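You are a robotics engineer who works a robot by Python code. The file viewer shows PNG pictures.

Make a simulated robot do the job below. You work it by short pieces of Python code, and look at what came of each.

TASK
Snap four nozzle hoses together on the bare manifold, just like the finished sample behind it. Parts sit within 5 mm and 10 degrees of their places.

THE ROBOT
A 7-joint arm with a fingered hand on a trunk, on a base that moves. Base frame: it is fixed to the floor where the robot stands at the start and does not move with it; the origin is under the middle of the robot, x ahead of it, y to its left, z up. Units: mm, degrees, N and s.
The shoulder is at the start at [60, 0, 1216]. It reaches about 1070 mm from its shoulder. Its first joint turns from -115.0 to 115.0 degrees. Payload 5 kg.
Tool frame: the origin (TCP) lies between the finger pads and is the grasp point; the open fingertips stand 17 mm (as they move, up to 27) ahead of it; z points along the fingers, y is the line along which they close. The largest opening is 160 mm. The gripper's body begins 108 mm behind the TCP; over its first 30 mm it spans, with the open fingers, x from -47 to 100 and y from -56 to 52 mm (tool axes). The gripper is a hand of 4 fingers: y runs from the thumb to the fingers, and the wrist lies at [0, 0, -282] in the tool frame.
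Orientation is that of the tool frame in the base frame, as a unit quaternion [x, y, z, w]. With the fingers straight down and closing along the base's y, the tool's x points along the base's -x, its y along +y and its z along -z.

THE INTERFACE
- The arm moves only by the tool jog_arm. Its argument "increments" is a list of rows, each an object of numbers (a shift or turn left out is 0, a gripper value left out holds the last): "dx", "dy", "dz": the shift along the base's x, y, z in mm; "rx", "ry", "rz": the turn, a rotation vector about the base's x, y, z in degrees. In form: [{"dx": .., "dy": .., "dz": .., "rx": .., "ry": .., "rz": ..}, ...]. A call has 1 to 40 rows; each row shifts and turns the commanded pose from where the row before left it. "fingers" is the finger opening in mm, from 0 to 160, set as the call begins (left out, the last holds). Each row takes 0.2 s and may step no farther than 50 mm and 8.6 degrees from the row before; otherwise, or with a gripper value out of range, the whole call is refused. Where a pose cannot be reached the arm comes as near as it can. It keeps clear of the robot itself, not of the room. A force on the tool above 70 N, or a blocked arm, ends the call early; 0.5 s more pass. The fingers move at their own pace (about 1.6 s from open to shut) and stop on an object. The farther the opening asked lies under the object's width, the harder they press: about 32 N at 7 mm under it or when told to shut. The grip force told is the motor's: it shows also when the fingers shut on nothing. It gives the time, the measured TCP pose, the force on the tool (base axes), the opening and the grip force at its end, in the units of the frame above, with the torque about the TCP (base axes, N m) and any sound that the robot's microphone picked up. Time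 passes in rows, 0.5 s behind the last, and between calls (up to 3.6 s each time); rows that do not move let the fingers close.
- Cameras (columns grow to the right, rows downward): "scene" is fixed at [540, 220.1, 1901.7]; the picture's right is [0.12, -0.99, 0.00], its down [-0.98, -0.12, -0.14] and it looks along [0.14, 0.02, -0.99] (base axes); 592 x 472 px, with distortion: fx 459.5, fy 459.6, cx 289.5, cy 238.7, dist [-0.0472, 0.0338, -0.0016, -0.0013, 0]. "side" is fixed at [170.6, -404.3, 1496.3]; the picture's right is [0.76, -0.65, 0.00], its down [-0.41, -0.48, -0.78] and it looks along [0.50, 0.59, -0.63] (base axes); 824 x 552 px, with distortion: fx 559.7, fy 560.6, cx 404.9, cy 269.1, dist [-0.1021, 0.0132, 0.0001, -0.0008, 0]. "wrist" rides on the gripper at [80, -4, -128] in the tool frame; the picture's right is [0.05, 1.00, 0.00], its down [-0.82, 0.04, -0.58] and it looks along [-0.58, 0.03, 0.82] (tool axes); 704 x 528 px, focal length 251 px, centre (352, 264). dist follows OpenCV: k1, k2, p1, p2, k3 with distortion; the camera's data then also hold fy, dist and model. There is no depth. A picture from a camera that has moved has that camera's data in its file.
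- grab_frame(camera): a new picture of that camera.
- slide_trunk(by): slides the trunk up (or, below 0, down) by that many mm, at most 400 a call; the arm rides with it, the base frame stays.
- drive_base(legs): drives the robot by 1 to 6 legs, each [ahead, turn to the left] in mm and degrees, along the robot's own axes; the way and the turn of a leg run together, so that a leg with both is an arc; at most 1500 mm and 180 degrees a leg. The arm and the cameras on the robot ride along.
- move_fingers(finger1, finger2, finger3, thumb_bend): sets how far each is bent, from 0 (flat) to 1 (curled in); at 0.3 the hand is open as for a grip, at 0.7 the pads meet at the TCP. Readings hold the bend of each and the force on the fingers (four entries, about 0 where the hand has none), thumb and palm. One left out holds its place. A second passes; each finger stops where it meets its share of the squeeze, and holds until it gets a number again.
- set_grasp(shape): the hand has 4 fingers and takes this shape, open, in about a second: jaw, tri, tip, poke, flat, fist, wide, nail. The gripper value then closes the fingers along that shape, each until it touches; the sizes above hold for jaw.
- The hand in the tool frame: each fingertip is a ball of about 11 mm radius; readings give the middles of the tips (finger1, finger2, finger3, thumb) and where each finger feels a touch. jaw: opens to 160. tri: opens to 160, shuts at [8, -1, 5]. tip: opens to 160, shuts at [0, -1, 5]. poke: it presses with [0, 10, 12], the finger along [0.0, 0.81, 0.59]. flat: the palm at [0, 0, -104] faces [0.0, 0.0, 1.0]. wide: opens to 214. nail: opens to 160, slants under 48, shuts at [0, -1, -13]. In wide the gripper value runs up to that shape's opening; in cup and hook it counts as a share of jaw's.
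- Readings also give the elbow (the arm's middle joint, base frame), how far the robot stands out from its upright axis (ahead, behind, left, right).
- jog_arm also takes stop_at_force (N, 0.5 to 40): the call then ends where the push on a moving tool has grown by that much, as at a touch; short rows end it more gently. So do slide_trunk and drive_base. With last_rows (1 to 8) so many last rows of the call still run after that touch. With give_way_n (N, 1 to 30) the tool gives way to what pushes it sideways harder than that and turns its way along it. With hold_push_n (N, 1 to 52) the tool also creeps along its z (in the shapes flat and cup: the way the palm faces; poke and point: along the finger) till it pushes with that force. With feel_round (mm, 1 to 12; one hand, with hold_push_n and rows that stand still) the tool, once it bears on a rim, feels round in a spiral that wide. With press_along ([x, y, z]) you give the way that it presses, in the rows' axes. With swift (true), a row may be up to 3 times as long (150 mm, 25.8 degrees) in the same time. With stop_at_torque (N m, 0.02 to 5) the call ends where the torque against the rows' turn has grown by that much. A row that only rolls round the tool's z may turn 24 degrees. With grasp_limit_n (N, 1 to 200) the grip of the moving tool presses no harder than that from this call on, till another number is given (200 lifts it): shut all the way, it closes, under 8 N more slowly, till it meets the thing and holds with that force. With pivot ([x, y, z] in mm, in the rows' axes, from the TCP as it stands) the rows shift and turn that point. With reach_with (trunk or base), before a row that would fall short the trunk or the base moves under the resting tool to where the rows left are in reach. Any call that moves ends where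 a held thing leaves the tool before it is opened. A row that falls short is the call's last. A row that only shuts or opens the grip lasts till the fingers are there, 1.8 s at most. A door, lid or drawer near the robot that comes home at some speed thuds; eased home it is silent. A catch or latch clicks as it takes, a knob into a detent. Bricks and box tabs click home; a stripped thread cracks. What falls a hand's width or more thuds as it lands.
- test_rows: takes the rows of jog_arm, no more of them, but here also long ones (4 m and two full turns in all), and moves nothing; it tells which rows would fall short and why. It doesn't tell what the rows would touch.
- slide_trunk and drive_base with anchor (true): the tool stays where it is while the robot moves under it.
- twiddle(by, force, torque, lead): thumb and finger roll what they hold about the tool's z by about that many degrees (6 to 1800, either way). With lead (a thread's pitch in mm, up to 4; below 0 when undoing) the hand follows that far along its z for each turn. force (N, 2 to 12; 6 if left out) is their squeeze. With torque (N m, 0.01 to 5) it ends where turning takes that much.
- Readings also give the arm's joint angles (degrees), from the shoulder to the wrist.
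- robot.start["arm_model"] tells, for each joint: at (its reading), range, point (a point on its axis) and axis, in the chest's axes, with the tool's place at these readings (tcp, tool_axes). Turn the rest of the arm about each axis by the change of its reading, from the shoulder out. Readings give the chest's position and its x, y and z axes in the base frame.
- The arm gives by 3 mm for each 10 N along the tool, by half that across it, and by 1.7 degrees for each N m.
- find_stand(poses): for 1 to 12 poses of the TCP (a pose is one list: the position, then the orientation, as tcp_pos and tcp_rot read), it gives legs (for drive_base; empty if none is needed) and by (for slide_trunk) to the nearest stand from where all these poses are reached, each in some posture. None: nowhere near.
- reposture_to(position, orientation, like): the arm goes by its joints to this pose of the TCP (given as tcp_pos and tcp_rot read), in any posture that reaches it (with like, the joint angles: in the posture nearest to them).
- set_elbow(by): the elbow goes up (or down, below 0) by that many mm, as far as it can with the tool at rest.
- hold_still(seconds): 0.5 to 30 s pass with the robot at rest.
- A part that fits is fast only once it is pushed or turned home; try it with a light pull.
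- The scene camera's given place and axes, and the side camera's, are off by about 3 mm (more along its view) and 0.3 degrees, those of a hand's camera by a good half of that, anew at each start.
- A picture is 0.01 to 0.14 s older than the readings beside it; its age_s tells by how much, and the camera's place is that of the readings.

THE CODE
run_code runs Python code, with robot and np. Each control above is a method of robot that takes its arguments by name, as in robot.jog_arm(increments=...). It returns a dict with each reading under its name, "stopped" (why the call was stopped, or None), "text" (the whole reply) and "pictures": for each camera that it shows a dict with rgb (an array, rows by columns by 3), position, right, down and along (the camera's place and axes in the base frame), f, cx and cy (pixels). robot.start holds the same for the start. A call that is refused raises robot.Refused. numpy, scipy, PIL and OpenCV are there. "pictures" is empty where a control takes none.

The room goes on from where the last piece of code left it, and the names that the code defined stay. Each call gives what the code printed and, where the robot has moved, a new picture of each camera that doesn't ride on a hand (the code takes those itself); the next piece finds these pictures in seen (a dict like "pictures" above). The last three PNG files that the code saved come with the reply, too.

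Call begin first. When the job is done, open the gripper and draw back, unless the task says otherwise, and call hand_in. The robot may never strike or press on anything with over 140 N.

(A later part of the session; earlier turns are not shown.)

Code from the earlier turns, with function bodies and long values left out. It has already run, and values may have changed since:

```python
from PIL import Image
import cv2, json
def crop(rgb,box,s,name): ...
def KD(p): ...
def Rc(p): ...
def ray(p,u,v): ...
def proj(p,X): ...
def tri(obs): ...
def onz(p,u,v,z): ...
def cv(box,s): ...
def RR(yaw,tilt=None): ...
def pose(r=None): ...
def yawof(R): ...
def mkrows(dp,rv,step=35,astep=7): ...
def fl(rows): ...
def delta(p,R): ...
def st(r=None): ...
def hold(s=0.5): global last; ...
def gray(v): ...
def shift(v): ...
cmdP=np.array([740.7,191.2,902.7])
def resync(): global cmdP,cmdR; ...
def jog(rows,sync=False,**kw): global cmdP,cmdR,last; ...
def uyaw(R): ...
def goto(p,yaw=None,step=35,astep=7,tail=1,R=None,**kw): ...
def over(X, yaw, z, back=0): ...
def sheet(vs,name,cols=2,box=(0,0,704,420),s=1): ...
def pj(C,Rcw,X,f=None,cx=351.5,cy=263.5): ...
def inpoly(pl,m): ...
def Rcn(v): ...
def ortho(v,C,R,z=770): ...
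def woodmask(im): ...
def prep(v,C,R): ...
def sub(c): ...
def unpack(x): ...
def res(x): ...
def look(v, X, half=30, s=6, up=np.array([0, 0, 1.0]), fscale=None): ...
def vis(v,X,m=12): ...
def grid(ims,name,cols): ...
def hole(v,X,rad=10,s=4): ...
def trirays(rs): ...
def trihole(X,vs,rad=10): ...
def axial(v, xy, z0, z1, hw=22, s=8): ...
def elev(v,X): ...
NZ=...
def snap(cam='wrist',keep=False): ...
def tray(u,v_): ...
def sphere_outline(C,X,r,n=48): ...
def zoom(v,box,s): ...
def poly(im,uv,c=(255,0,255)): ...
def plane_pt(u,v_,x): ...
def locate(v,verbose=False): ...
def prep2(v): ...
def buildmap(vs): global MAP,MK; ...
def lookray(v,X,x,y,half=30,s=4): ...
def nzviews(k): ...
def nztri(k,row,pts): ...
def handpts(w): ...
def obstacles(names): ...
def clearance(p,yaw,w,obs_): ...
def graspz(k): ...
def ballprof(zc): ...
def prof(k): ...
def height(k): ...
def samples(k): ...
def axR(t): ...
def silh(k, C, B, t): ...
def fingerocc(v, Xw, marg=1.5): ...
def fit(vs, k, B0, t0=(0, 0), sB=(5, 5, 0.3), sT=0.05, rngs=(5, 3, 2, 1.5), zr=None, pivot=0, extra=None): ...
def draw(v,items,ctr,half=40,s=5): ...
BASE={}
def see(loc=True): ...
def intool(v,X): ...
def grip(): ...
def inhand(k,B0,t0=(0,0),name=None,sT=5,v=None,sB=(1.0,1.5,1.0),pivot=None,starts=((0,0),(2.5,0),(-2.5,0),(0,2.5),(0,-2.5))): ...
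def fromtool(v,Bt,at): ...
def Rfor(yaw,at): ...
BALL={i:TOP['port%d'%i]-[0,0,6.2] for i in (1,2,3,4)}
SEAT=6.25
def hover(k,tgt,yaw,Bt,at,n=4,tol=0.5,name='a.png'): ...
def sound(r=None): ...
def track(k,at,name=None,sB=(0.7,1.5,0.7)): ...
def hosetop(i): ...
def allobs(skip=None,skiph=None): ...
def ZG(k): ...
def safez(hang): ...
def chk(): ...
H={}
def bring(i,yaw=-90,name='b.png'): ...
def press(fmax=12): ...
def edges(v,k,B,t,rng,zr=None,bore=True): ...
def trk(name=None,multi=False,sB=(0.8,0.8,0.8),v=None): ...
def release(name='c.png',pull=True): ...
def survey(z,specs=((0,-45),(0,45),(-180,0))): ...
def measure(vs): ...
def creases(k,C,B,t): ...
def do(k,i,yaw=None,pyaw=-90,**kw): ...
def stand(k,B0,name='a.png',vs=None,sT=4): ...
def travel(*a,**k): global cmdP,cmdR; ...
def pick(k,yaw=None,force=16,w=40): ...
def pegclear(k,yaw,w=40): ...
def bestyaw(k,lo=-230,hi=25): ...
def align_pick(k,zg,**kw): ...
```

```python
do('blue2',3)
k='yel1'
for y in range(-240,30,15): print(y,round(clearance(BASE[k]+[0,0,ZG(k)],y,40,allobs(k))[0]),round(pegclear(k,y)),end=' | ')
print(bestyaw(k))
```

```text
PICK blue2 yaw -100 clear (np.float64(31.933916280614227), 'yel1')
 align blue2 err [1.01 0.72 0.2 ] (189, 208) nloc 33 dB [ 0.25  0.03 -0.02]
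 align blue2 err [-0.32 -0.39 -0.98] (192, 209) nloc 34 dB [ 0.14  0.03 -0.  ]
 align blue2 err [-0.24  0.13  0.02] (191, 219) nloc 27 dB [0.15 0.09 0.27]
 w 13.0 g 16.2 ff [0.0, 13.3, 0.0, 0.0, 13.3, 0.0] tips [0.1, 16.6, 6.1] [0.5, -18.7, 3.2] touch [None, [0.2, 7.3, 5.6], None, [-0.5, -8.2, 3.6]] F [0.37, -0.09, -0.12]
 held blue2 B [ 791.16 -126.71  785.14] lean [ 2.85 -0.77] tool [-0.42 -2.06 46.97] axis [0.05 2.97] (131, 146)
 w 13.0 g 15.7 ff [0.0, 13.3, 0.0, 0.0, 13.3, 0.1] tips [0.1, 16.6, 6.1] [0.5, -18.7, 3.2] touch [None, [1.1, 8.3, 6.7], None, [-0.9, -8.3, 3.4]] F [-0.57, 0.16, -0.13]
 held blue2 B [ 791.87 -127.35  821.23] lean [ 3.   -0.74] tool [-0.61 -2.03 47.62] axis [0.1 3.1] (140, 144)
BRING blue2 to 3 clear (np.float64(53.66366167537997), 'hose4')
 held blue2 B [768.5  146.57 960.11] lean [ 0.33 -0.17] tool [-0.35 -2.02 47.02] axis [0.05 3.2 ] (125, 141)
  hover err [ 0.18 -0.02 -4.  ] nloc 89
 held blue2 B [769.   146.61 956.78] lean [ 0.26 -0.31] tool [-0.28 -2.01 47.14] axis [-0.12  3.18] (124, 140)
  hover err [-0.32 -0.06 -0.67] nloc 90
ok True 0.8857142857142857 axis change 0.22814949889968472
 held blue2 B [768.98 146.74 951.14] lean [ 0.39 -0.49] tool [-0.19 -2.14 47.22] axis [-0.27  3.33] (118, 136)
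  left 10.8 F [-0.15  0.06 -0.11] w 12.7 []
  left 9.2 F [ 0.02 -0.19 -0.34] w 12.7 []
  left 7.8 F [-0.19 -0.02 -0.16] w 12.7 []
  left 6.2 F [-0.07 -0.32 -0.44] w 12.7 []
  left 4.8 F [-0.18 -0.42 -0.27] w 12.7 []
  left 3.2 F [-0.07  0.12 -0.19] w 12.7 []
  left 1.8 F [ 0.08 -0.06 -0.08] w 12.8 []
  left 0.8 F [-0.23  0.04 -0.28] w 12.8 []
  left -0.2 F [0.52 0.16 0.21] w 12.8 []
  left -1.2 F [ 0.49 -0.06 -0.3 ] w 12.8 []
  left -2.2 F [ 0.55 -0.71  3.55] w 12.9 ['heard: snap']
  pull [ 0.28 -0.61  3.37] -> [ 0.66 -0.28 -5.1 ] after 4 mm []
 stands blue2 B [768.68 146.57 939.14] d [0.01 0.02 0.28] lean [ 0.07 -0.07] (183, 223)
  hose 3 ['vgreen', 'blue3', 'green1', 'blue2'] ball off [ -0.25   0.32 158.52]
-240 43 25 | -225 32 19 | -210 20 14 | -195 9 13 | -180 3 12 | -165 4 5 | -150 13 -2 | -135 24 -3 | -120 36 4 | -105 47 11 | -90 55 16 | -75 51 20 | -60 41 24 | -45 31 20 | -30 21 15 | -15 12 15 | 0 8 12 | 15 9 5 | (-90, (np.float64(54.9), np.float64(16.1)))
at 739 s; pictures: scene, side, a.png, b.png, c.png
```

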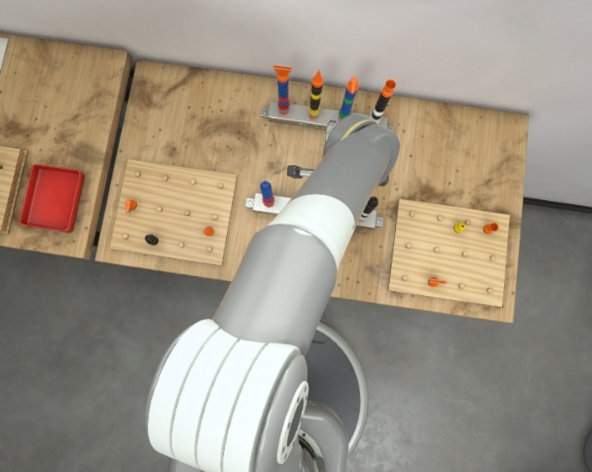

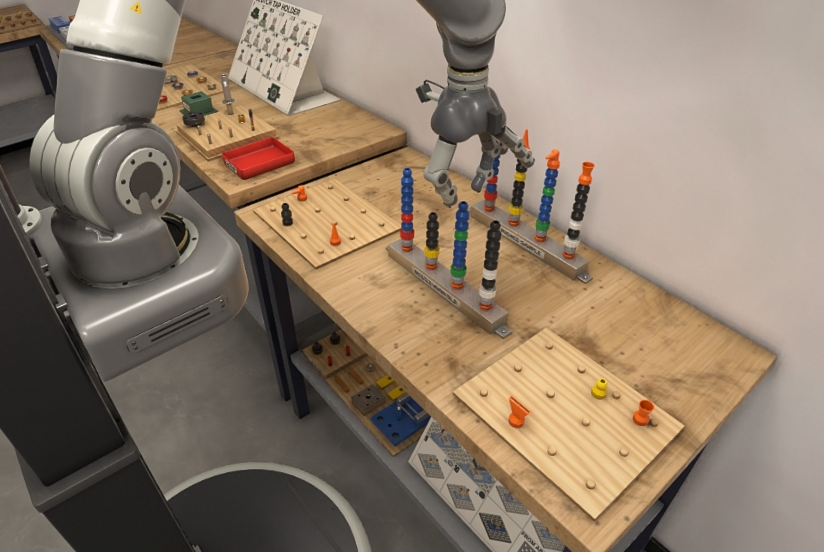

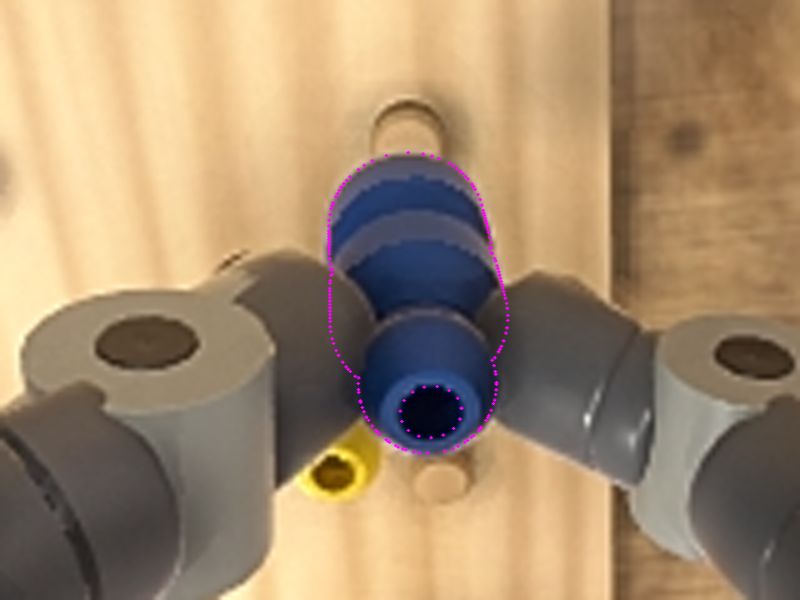

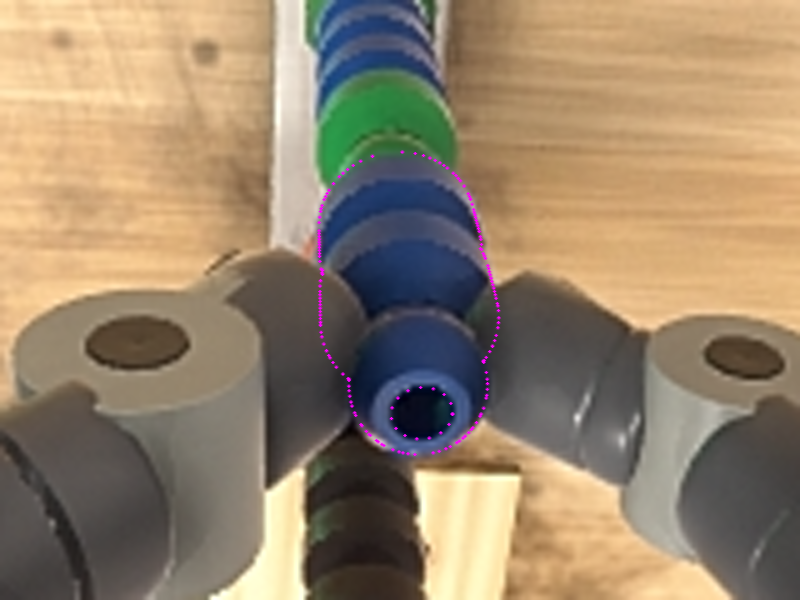

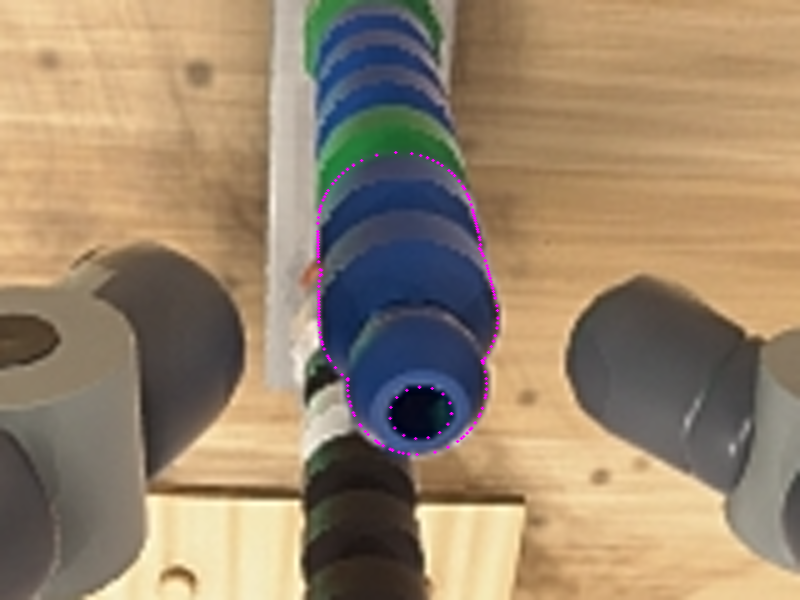

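```python
print(clearance(BALL[2]+[0,0,ZG('yel1')-SEAT],-90,40,allobs(None,2)))
do('yel1',2)
```

```text
(np.float64(53.698083598704486), 'hose3')
PICK yel1 yaw -90 clear (np.float64(54.912335757985176), 'flare')
 align yel1 err [-0.02  2.18 -0.74] (142, 157) nloc 24 dB [0.17 0.35 0.21]
 align yel1 err [ 0.19 -0.49 -0.5 ] (144, 161) nloc 22 dB [0.13 0.3  0.18]
 align yel1 err [0.34 0.14 1.24] (132, 168) nloc 18 dB [0.07 0.35 0.37]
 align yel1 err [ 0.47 -1.29 -0.06] (132, 166) nloc 18 dB [-0.06  0.29  0.4 ]
 align yel1 err [-0.12  0.71  0.19] (132, 168) nloc 19 dB [0.   0.26 0.35]
 align yel1 err [ 0.16 -0.39 -0.63] (137, 168) nloc 20 dB [-0.02  0.39  0.43]
 w 12.6 g 16.1 ff [0.1, 15.1, 0.0, 0.1, 14.1, 0.0] tips [0.2, 15.2, 7.2] [0.2, -18.4, 3.6] touch [None, [-0.9, 7.7, 6.9], None, [0.7, -10.2, 5.0]] F [0.08, -0.13, 1.1]
 held yel1 B [ 771.6  -174.82  786.03] lean [ 2.01 -0.46] tool [-0.28 -1.76 27.52] axis [-0.47  1.91] (88, 91)
 w 12.6 g 16.0 ff [0.0, 14.6, 0.0, 0.1, 14.2, 0.1] tips [0.2, 15.2, 7.2] [0.2, -18.4, 3.6] touch [None, [-0.7, 7.9, 5.7], None, [-0.3, -9.9, 4.9]] F [-0.24, 0.16, 0.0]
 held yel1 B [ 771.62 -175.26  822.72] lean [ 2.78 -0.09] tool [-0.64 -2.11 27.84] axis [-0.08  2.66] (77, 86)
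BRING yel1 to 2 clear (np.float64(53.698083598704486), 'hose3')
 held yel1 B [768.48 220.97 941.32] lean [-0.14 -0.37] tool [-0.42 -2.03 27.72] axis [-0.31  2.42] (82, 84)
  hover err [ 2.21  0.56 -5.26] nloc 74
 held yel1 B [771.05 221.13 935.67] lean [-0.01 -0.49] tool [-0.34 -2.12 27.67] axis [-0.46  2.58] (80, 84)
  hover err [-0.36  0.4   0.38] nloc 76
ok True 0.9523809523809523 axis change 0.3903894854039208
 held yel1 B [771.65 221.38 930.95] lean [ 0.05 -0.57] tool [-0.27 -2.15 27.63] axis [-0.54  2.67] (84, 88)
  left 10.8 F [-0.22  0.03 -0.03] w 12.5 []
  left 9.2 F [ 0.2  -0.37 -0.07] w 12.5 []
  left 7.8 F [ 0.01 -0.08 -0.08] w 12.5 []
  left 6.2 F [ 0.22 -0.02 -0.42] w 12.5 []
  left 4.8 F [ 0.18 -0.03 -0.19] w 12.5 []
  left 3.2 F [-0.2   0.11 -0.25] w 12.3 []
  left 1.8 F [-1.08  0.73 -1.17] w 11.9 ['heard: snap']
  pull [-1.38  1.02 -2.01] -> [-0.73  0.45 -5.24] after 1 mm []
 stands yel1 B [770.66 221.68 919.15] d [-0.03  0.15  0.34] lean [-0.14 -0.69] (143, 165)
  hose 2 ['vyel', 'black3', 'yel1'] ball off [ -0.19   0.09 118.41]
at 778 s; pictures: scene, side, a.png, b.png, c.png
```

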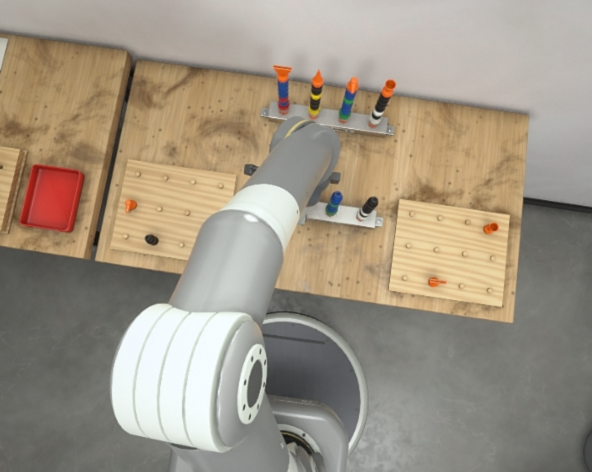

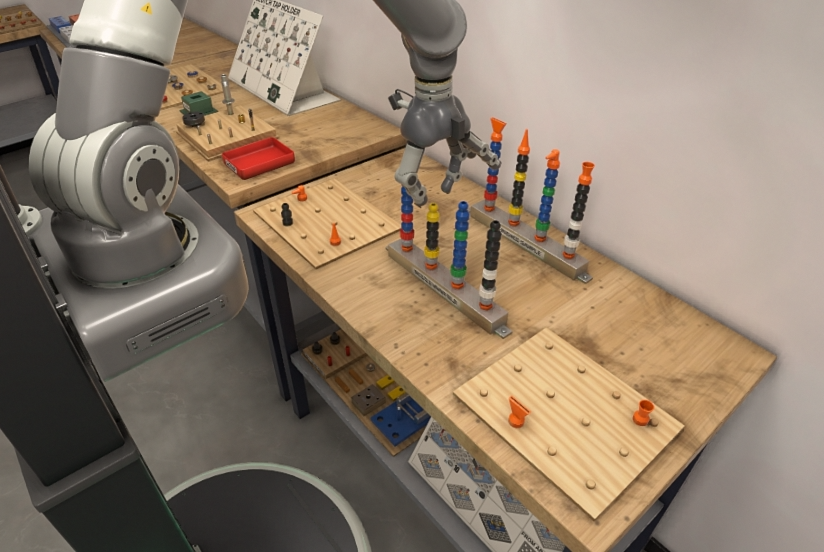

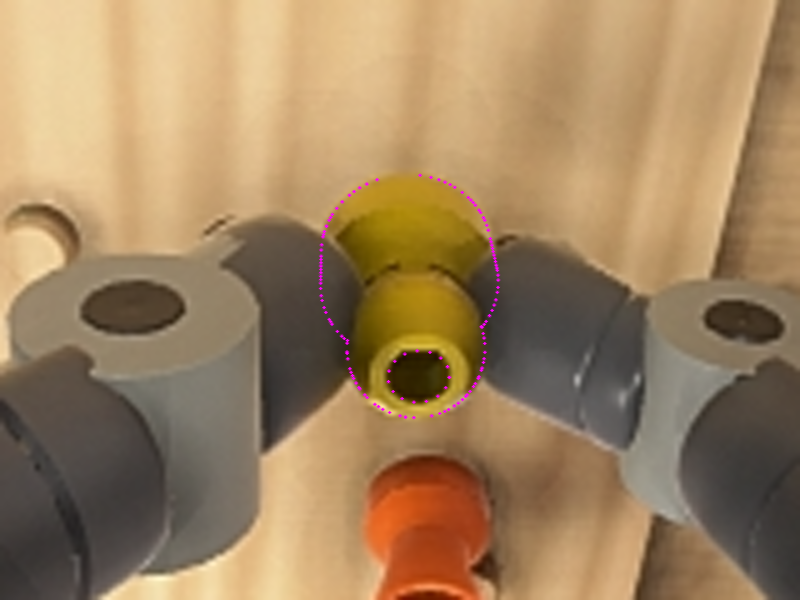

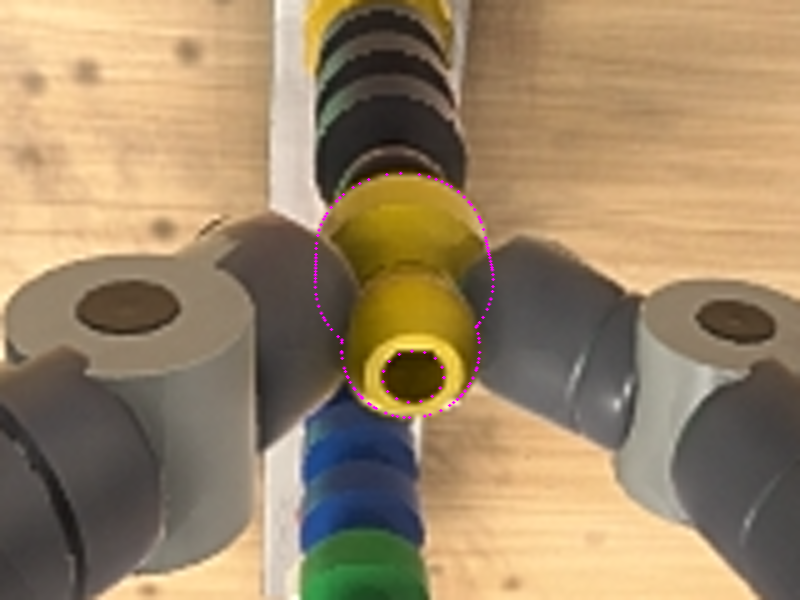

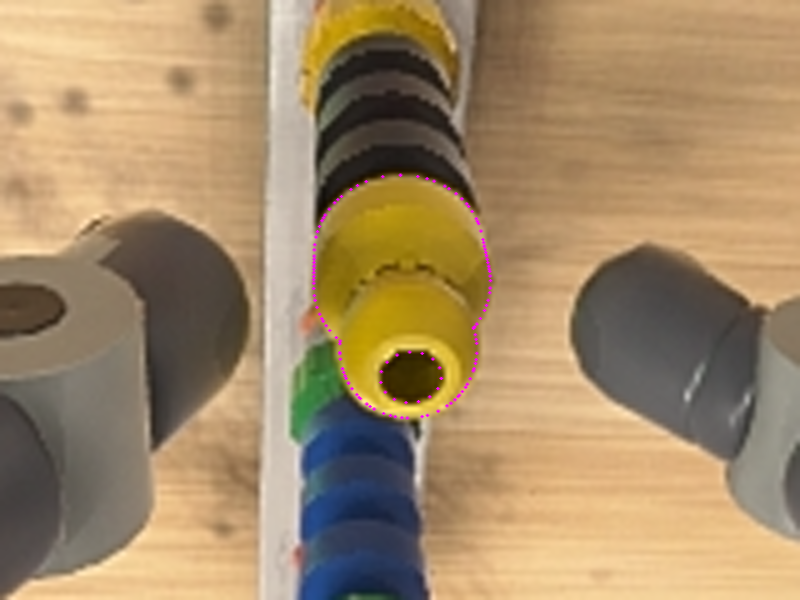

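```python
do('black2',2)
```

```text
PICK black2 yaw -90 clear (np.float64(40.80981899104377), 'elbow')
 align black2 err [-0.82 -0.16  1.23] (196, 214) nloc 10 dB [ 0.17 -0.51  0.26]
 align black2 err [-0.52  0.32  0.04] (187, 211) nloc 13 dB [ 0.04 -0.63  0.24]
 align black2 err [-0.67  0.04 -0.73] (197, 220) nloc 1 dB [0.08 0.14 0.26]
 align black2 err [ 0.59  0.2  -0.54] (190, 220) nloc 2 dB [0.76 0.22 0.39]
 align black2 err [-0.56 -0.21 -0.23] (185, 218) nloc 3 dB [ 0.06 -0.56  0.31]
 align black2 err [ 0.43 -0.34  1.19] (194, 223) nloc 1 dB [ 0.03 -0.9   0.33]
 w 13.5 g 5.2 ff [0.0, 4.7, 0.0, 0.1, 4.2, 0.0] tips [0.3, 15.0, 6.1] [0.6, -20.7, 4.3] touch [None, [-1.2, 7.9, 10.1], None, [0.1, -10.5, 8.3]] F [0.36, -0.22, 1.0]
 held black2 B [646.3  566.09 784.41] lean [ 1.13 -0.02] tool [-0.3  -2.6  46.68] axis [-0.2   1.28] (131, 147)
 w 13.1 g 4.7 ff [0.1, 3.7, 0.0, 0.0, 4.1, 0.0] tips [0.3, 15.0, 6.1] [0.6, -20.7, 4.3] touch [None, [-0.8, 7.9, 9.9], None, [-0.6, -10.8, 8.4]] F [0.02, -0.41, -0.29]
 held black2 B [644.85 566.98 821.75] lean [2.12 0.02] tool [-0.05 -3.13 46.52] axis [-0.12  2.29] (146, 149)
 w 13.1 g 5.0 ff [0.0, 3.7, 0.1, 0.0, 4.1, 0.0] tips [0.3, 15.0, 6.1] [0.6, -20.7, 4.3] touch [None, [-0.9, 8.0, 10.5], None, [0.0, -11.4, 8.2]] F [-0.26, 0.09, 0.0]
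 held black2 B [644.93 567.08 821.44] lean [ 2.15 -0.01] tool [-0.02 -3.14 46.52] axis [-0.17  2.31] (145, 149)
BRING black2 to 2 clear (np.float64(53.57738021020711), 'hose3')
 held black2 B [770.47 219.87 960.36] lean [0.23 0.46] tool [ 0.15 -3.2  46.  ] axis [0.1  2.57] (128, 144)
  hover err [ 0.12  1.49 -4.25] nloc 80
 held black2 B [770.42 221.66 955.99] lean [0.11 0.44] tool [ 0.12 -3.15 46.07] axis [0.11 2.48] (127, 144)
  hover err [ 0.17 -0.29  0.12] nloc 81
ok True 0.8819444444444444 axis change 0.32676940454825826
 held black2 B [770.81 221.67 951.27] lean [0.12 0.38] tool [ 0.14 -3.16 46.02] axis [0.05 2.48] (129, 145)
  left 10.8 F [-0.03  0.28 -0.09] w 13.2 []
  left 9.2 F [ 0.09  0.27 -0.36] w 13.2 []
  left 7.8 F [0.16 0.19 0.1 ] w 13.2 []
  left 6.2 F [-0.11  0.11 -0.06] w 13.2 []
  left 4.8 F [-0.38 -0.04  0.03] w 12.1 []
  left 3.2 F [ 0.62 -0.14 -0.25] w 10.9 []
  left 1.8 F [ 0.36 -0.2  -0.02] w 10.9 []
  left 0.8 F [-0.03 -0.27 -0.22] w 10.9 []
  left -0.2 F [-0.29 -0.43  2.52] w 10.9 ['heard: snap']
  pull [ 0.48 -0.53  2.49] -> [-0.26 -0.96 -5.21] after 3 mm []
 stands black2 B [770.37 221.4  939.13] d [-0.23  0.04  0.27] lean [0.03 0.21] (190, 221)
  hose 2 ['vyel', 'black3', 'yel1', 'black2'] ball off [ -0.4    0.3  158.52]
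at 822 s; pictures: scene, side, a.png, b.png, c.png
```

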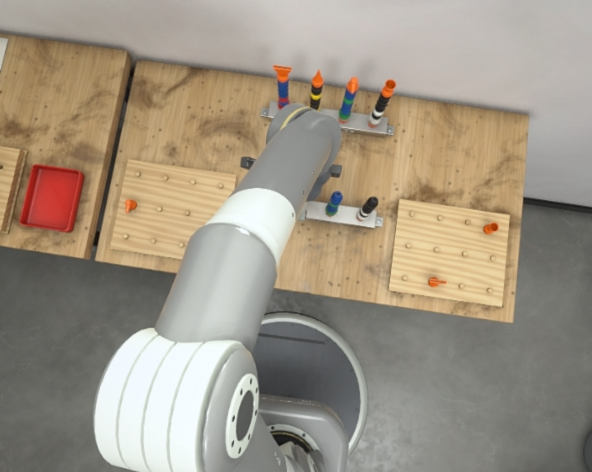

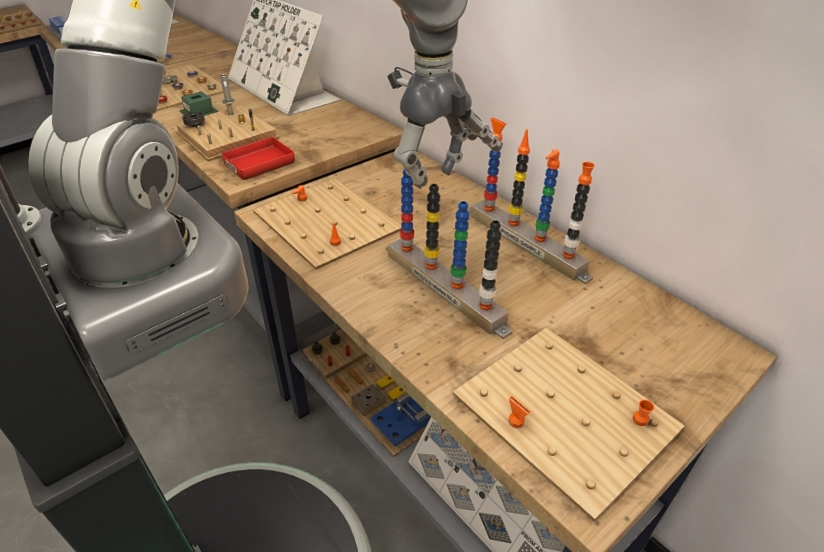

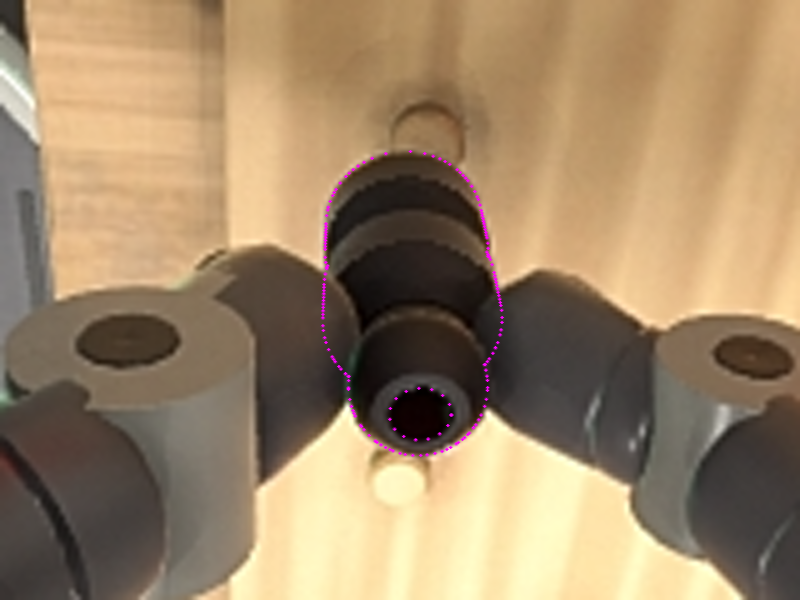

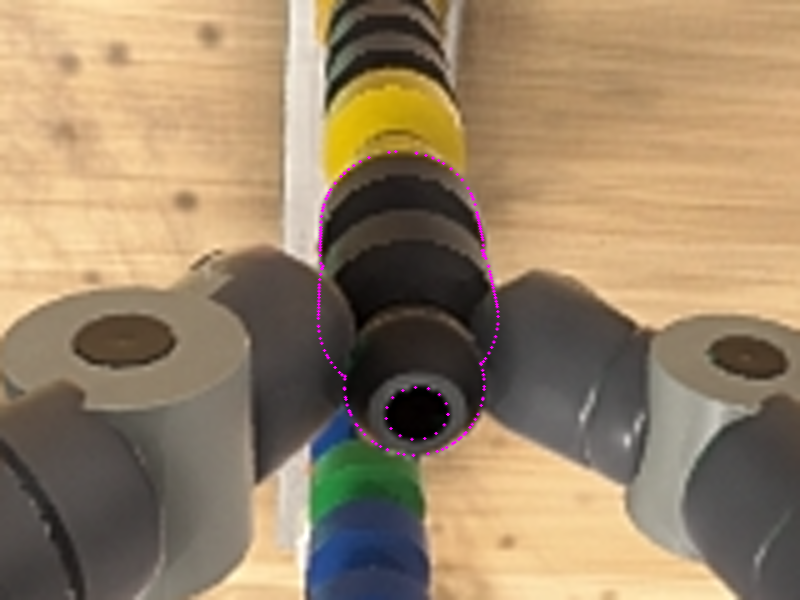

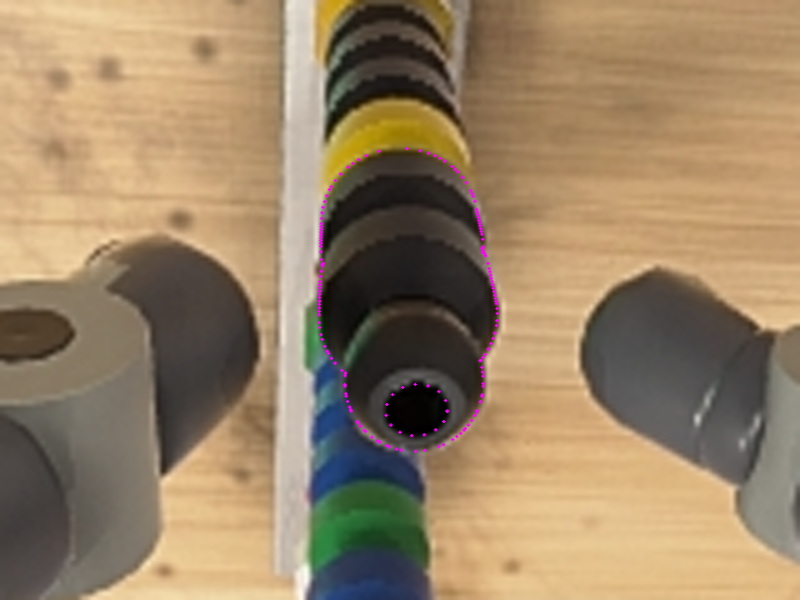

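```python
_ZG=ZG
def ZG(k): return {'elbow':29.,'cone':29.5,'flare':28.,'flat':35.}.get(k) or _ZG(k)
for y in (-181.5,-1.5):
    print(y,clearance(BASE['elbow']+[0,0,29],y,40,allobs('elbow')),pegclear('elbow',y),clearance(BALL[3]+[0,0,29-SEAT],y,40,allobs(None,3)))
d=BASE['elbow']+[0,0,260]-cmdP
print(robot.test_rows(increments=fl([dict(dx=d[0],dy=d[1],dz=d[2],rz=-91),dict(dz=-232)]))['text'])
```

```text
-181.5 (np.float64(55.007490676854886), 'cone') 33.122612977355814 (np.float64(16.902439951632385), 'hose2')
-1.5 (np.float64(116.16830600916785), 'cone') 31.122615106978564 (np.float64(16.741785520339107), 'hose4')
every row is in reach
fingertips at the last pose, as now bent (base frame): [[759.0, 510.0, 831.0], [730.0, 605.0, 805.0], [699.0, 511.0, 831.0], [731.0, 668.0, 806.0]]
at 822 s; pictures: scene, side
```

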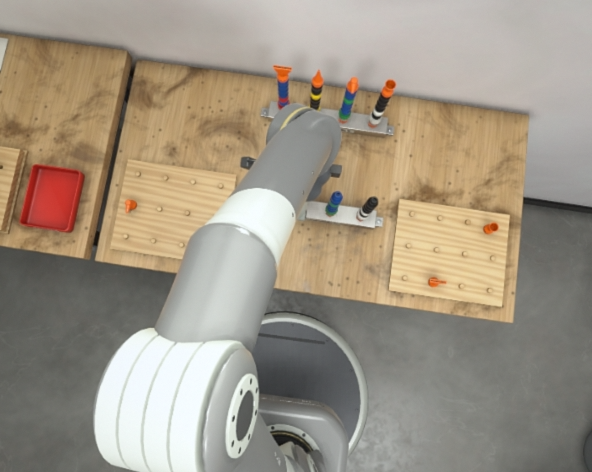

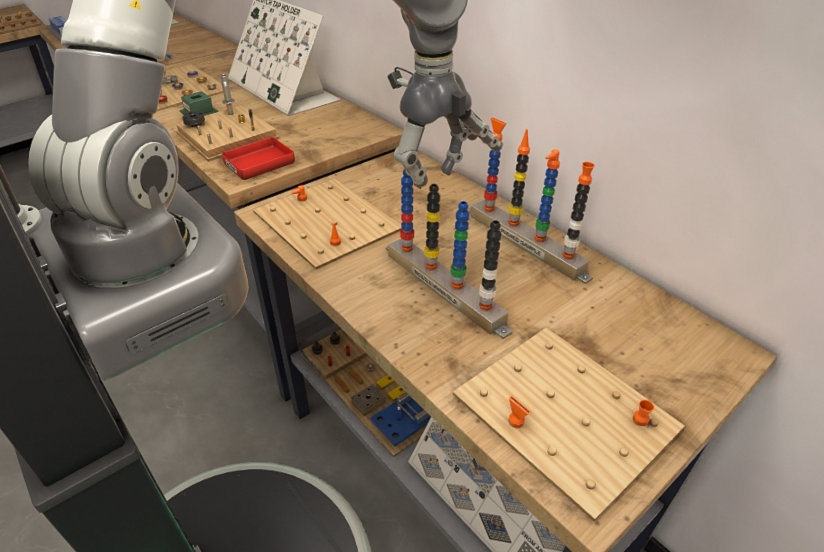

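```python
pick('elbow',-181.5);print(H['q'])
```

```text
PICK elbow yaw -181.5 clear (np.float64(55.007490676854886), 'cone')
 align elbow err [-0.62 -1.46 -1.24] (84, 127) nloc 0 dB [-1.65 -1.39  0.28]
 align elbow err [ 0.68 -0.07  1.63] (97, 127) nloc 0 dB [-0.52 -1.89  0.32]
 align elbow err [0.56 0.06 1.54] (66, 130) nloc 0 dB [-0.54 -1.52  0.48]
 align elbow err [ 0.29 -0.77 -1.43] (74, 134) nloc 0 dB [-0.64 -1.36  0.26]
 align elbow err [-1.33  0.75  0.85] (57, 135) nloc 0 dB [-1.67 -1.15  0.41]
 align elbow err [0.78 0.74 0.22] (72, 130) nloc 0 dB [-0.72 -0.19  0.34]
 w 13.2 g 4.9 ff [0.0, 4.9, 0.0, 0.0, 4.2, 0.1] tips [0.7, 15.9, 5.9] [0.1, -19.7, 4.4] touch [None, [0.7, 9.3, 12.2], None, [1.1, -11.5, 8.2]] F [-0.33, -0.02, 2.53]
 held elbow B [730.57 635.22 785.78] lean [-1.04 -2.94] tool [ 1.1  -1.74 28.74] axis [-0.82  3.09] (53, 69)
 w 9.4 g 15.8 ff [0.0, 14.6, 0.0, 0.0, 14.1, 0.0] tips [0.6, 13.3, 6.8] [0.3, -18.5, 2.8] touch [None, [1.6, 7.4, 5.4], None, [2.4, -8.8, 4.7]] F [-0.36, -0.05, 0.3]
 held elbow B [726.83 634.49 822.82] lean [ 5.35 -4.6 ] tool [-1.4  -1.62 28.31] axis [5.57 4.59] (37, 52)
0.7115384615384616
at 841 s; pictures: scene, side, a.png
```

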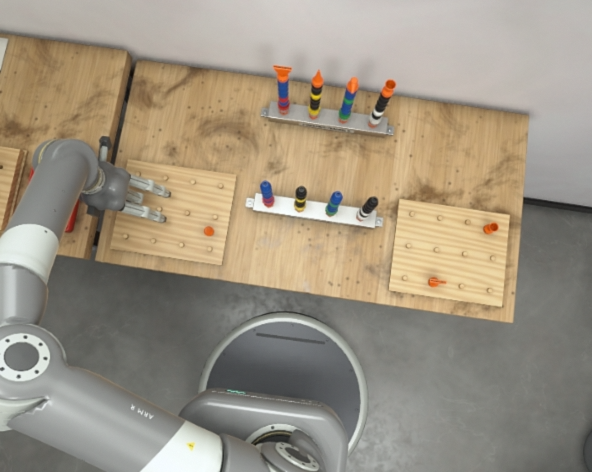

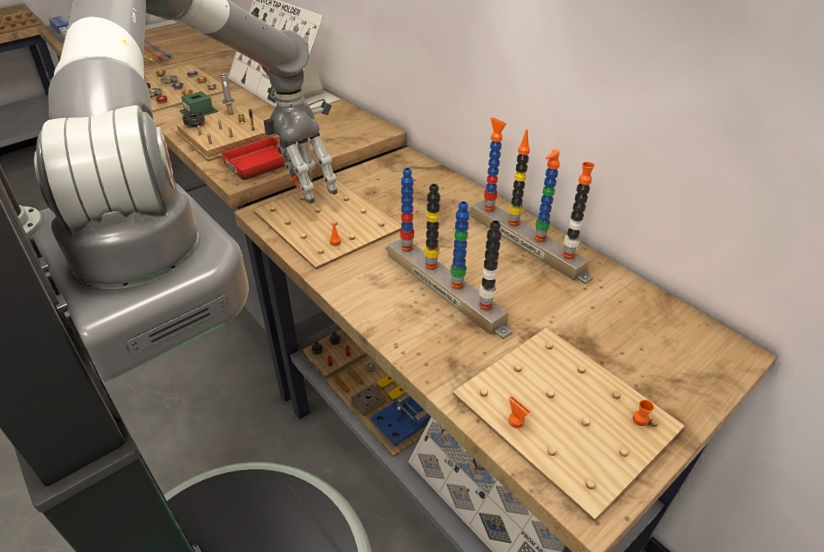

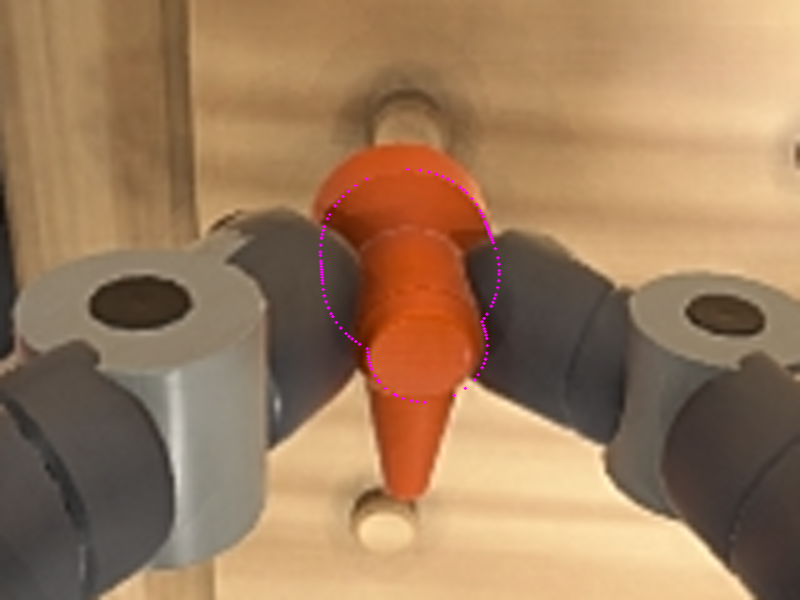

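```python
_creases=creases
RINGS={'elbow':[(5.8,33.8)],'flare':[(10.5,37.6)],'cone':[]}
def creases(k,C,B,t):
    X,N=_creases(k,C,B,t)
    ph=np.linspace(0,2*np.pi,28,endpoint=False);e=np.c_[np.cos(ph),np.sin(ph),0*ph]
    for r_,z in RINGS.get(k,[]): X=np.vstack([X,e*r_+[0,0,z]]);N=np.vstack([N,e])
    return X,N
def draw2(v,k,B,t,half=(50,45),s=8):
    u=pj(v['C'],v['R'],B+[0,0,height(k)/2+4]);x0=int(u[0]-half[0]);y0=int(u[1]-half[1])
    im,f=zoom(v,(x0,y0,x0+2*half[0],y0+2*half[1]),s)
    X=np.vstack([silh(k,v['C'],B,t)[0],creases(k,v['C'],B,t)[0]])
    if k=='elbow': X=np.vstack([X,[[-25.8,0.9,26.9],[-15,0.5,26.9]]])
    for q in f(pj(v['C'],v['R'],B+X@axR(t).T)): cv2.circle(im,(int(q[0]*8),int(q[1]*8)),10,(0,255,255),-1,cv2.LINE_AA,3)
    return im
vp=H['vpick'];B,t,q=fit(vp,'elbow',BASE['elbow'],sB=(2,2,0.3),rngs=(3,2,1.5));print(B,q,intool(vp,B));im1=draw2(vp,'elbow',B,t)
Pt=intool(vp,B+[0,0,17]);Pt[1]=-1.2;print(Pt)
v=see();out=[]
for a in(-6,-3,0,3):
  for dx in (0,1.5):
    at=np.array([np.radians(a),np.radians(3.5),-1]);at/=np.linalg.norm(at)
    B0,t0=fromtool(v,Pt+[dx,0,0]-at*17,at);B,t,q=fit(v,'elbow',B0,t0,sB=(1,1,.7),sT=4,pivot=17,rngs=(2.5,2,1.5))
    print(a,dx,intool(v,B),np.degrees((v['tRB'].T@axR(t)[:,2])[:2]),q);out.append((q[0]/q[1],B,t))
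_,B,t=max(out,key=lambda a:a[0])
grid([im1,draw2(v,'elbow',B,t)],'a.png',2)
```

```text
[730.42 635.01 784.15] (87, 160) [ 0.71 -0.89 28.66]
[ 0.75 -1.2  11.66]
-6 0 [ 3.73 -2.82 28.44] [-8.82  4.79] (46, 83)
-6 1.5 [ 3.15 -2.76 28.51] [-3.33  3.87] (58, 76)
-3 0 [ 2.98 -2.8  28.8 ] [-3.24  4.07] (55, 72)
-3 1.5 [ 3.12 -2.77 28.43] [-3.08  4.08] (60, 77)
0 0 [ 3.   -2.78 28.74] [-3.34  3.81] (52, 71)
0 1.5 [ 3.08 -2.71 28.43] [-2.97  3.52] (55, 75)
3 0 [-1.43 -1.53 28.44] [5.81 1.41] (34, 55)
3 1.5 [ 3.07 -2.71 28.39] [-2.78  3.67] (56, 72)
at 841 s; pictures: a.png
```

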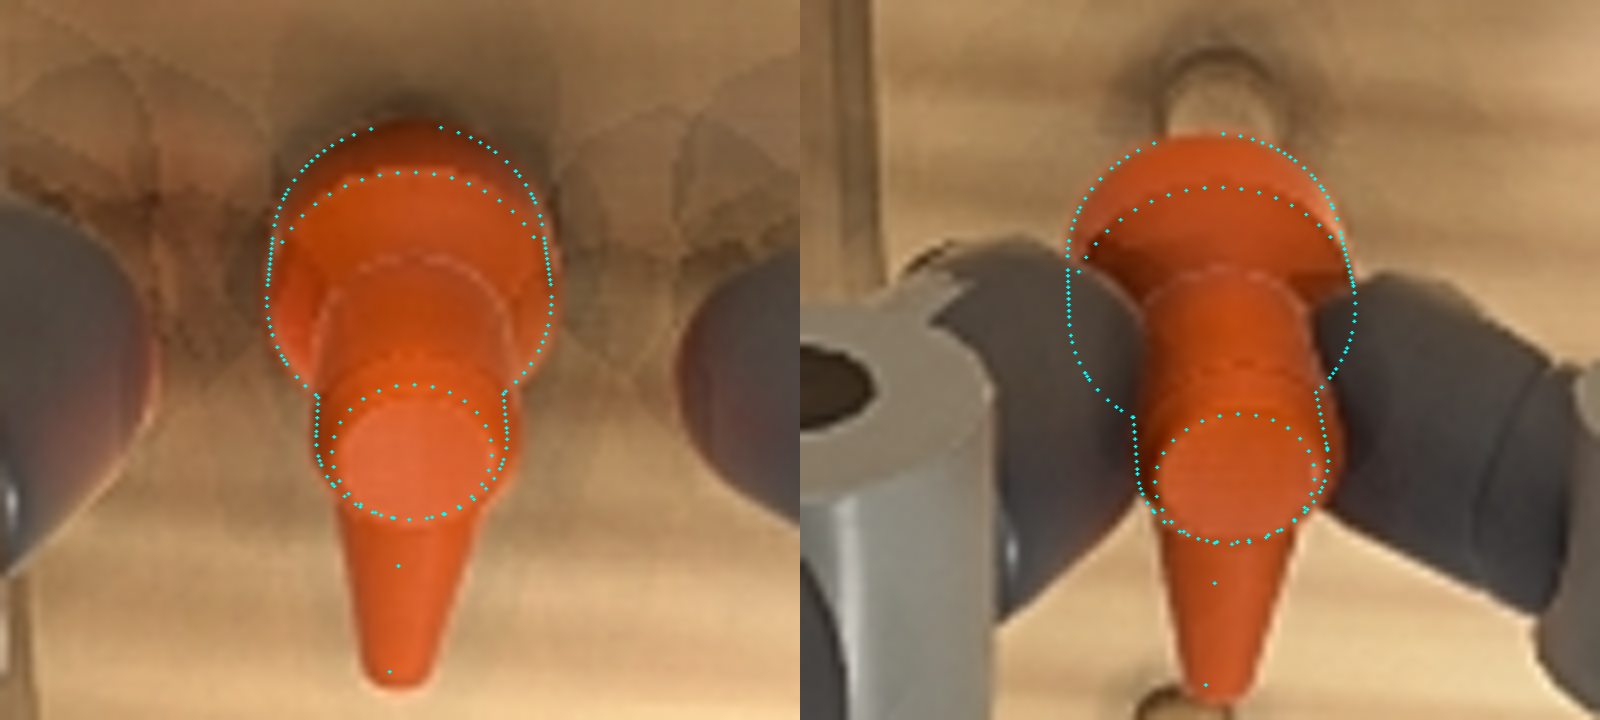

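```python
at=v['tRB'].T@axR(t)[:,2];Bt=intool(v,B);H.update(at=at,Bt=Bt);Pt=Bt+at*17;a0=at.copy()
_trk=trk
def trk(name=None,multi=False,**kw):
    if H['k'] in NZ and H.get('lock'): multi=False
    return _trk(name,multi,**kw)
H['lock']=True
ok=bring(3,-181.0);print(ok,H['q'],np.degrees(np.linalg.norm(H['at']-a0)));grip()
Image.fromarray(draw2(H['v'],'elbow',H['B'],H['t'],(70,60),7)).save('b.png')
sv=snap('side');u=proj(sv,BALL[3]+[5,5,10])[0].astype(int);crop(sv['rgb'],(u[0]-70,u[1]-70,u[0]+70,u[1]+50),7,'c.png')
```

```text
BRING elbow to 3 clear (np.float64(16.902529404626637), 'hose2')
 held elbow B [768.83 146.28 998.85] lean [-0.02  0.42] tool [ 3.58 -2.72 28.56] axis [-3.09  3.47] (61, 73)
  hover err [-0.08  0.23 -2.64] nloc 64
 held elbow B [769.11 147.62 996.26] lean [-0.32  0.3 ] tool [ 3.65 -2.72 28.59] axis [-3.35  3.58] (64, 78)
  hover err [-0.36 -1.1  -0.04] nloc 58
 held elbow B [768.69 146.59 996.74] lean [-1.01 -1.29] tool [ 3.73 -2.85 28.41] axis [-4.07  5.19] (54, 78)
  hover err [ 0.06 -0.08 -0.53] nloc 63
 held elbow B [769.32 146.66 996.35] lean [-0.32  0.31] tool [ 3.81 -2.9  28.4 ] axis [-4.45  5.07] (52, 75)
  hover err [-0.57 -0.15 -0.13] nloc 61
True 0.6933333333333334 1.697690551109479
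 w 9.0 g 7.6 ff [0.1, 6.4, 0.0, 0.0, 6.2, 0.0] tips [0.0, 14.0, 6.1] [0.8, -18.2, 3.1] touch [None, [1.4, 7.4, 6.3], None, [1.6, -8.7, 5.9]] F [0.15, 0.2, -0.08]
at 851 s; pictures: scene, side, b.png, c.png
```

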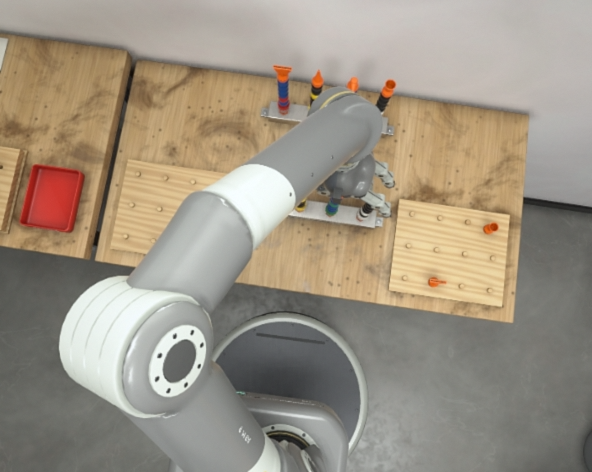

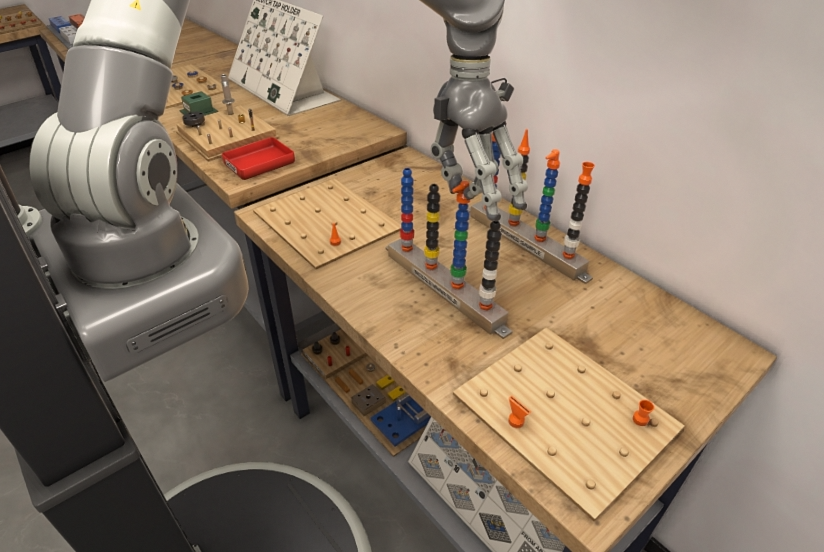

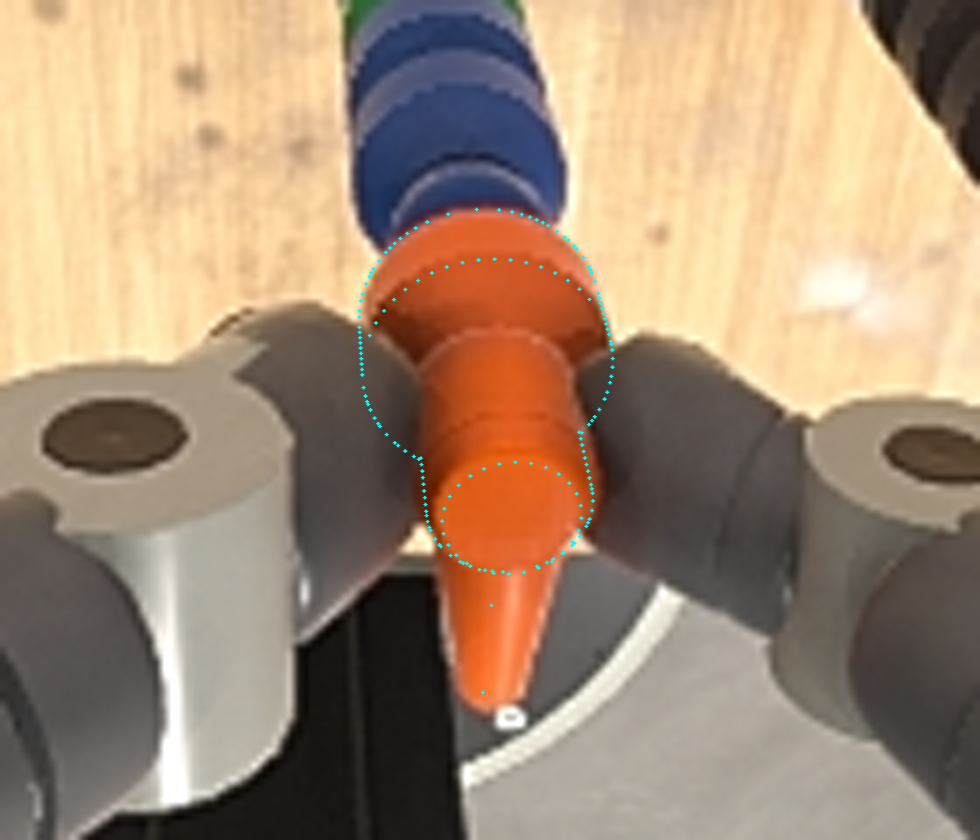

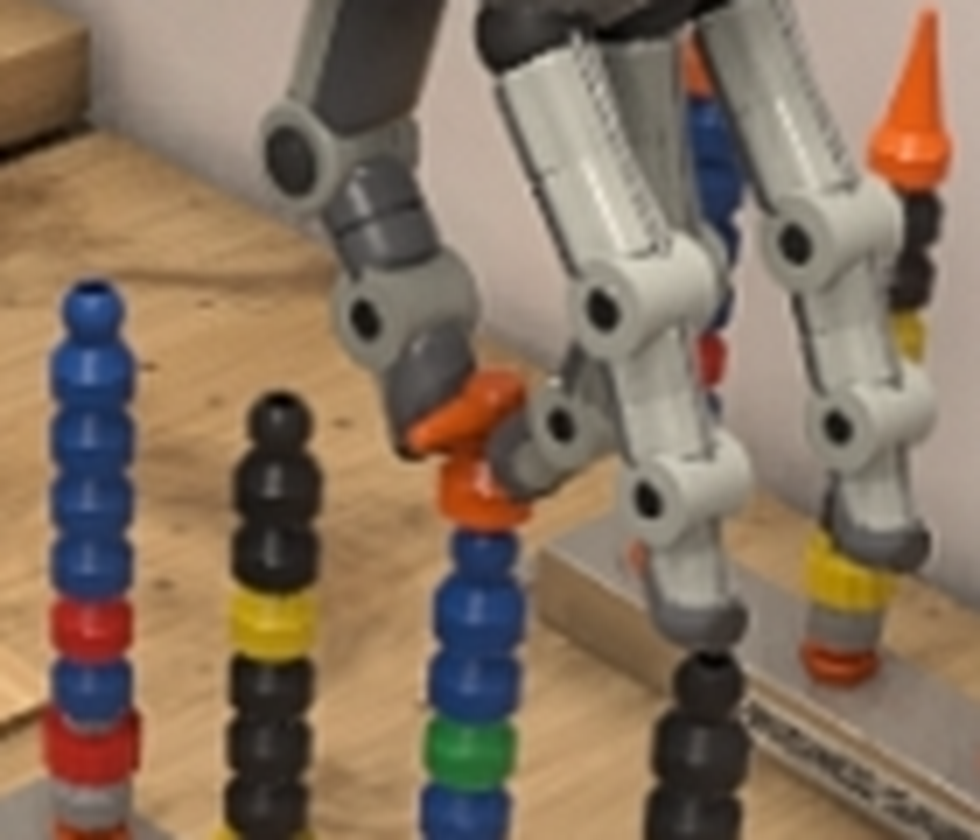

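```python
if press(): release()
H['lock']=False
Image.fromarray(draw2(see(),'elbow',H['Bs'],(0,0),(70,60),7)).save('b.png')
```

```text
held elbow B [769.12 146.73 991.61] lean [-0.43  0.33] tool [ 3.85 -2.87 28.47] axis [-4.55  5.04] (58, 80)
  left 10.8 F [-0.25  0.07 -0.12] w 9.0 []
  left 9.2 F [ 0.11  0.26 -0.31] w 9.0 []
  left 7.8 F [ 0.   -0.14 -0.08] w 9.0 []
  left 6.2 F [ 0.17  0.07 -0.02] w 9.0 []
  left 4.8 F [ 0.16 -0.3   0.2 ] w 9.0 []
  left 3.2 F [ 0.35 -0.42  0.1 ] w 9.0 []
  left 1.8 F [-0.05  0.18  0.18] w 9.0 []
  left 0.8 F [-0.03 -0.03  0.07] w 9.0 []
  left -0.2 F [0.13 0.2  0.13] w 9.0 []
  left -1.2 F [0.08 0.23 2.03] w 9.8 []
  left -2.2 F [-0.08  0.17  6.53] w 10.3 ['heard: snap']
  pull [ 0.01 -0.08  6.08] -> [-0.12  0.27 -4.23] after 4 mm []
 stands elbow B [769.75 146.6  979.25] d [1.   0.09 0.28] lean [-3.1  -2.03] (129, 175)
  hose 3 ['vgreen', 'blue3', 'green1', 'blue2', 'elbow'] ball off [ -0.25   0.32 158.52]
at 871 s; pictures: scene, side, c.png, b.png
```

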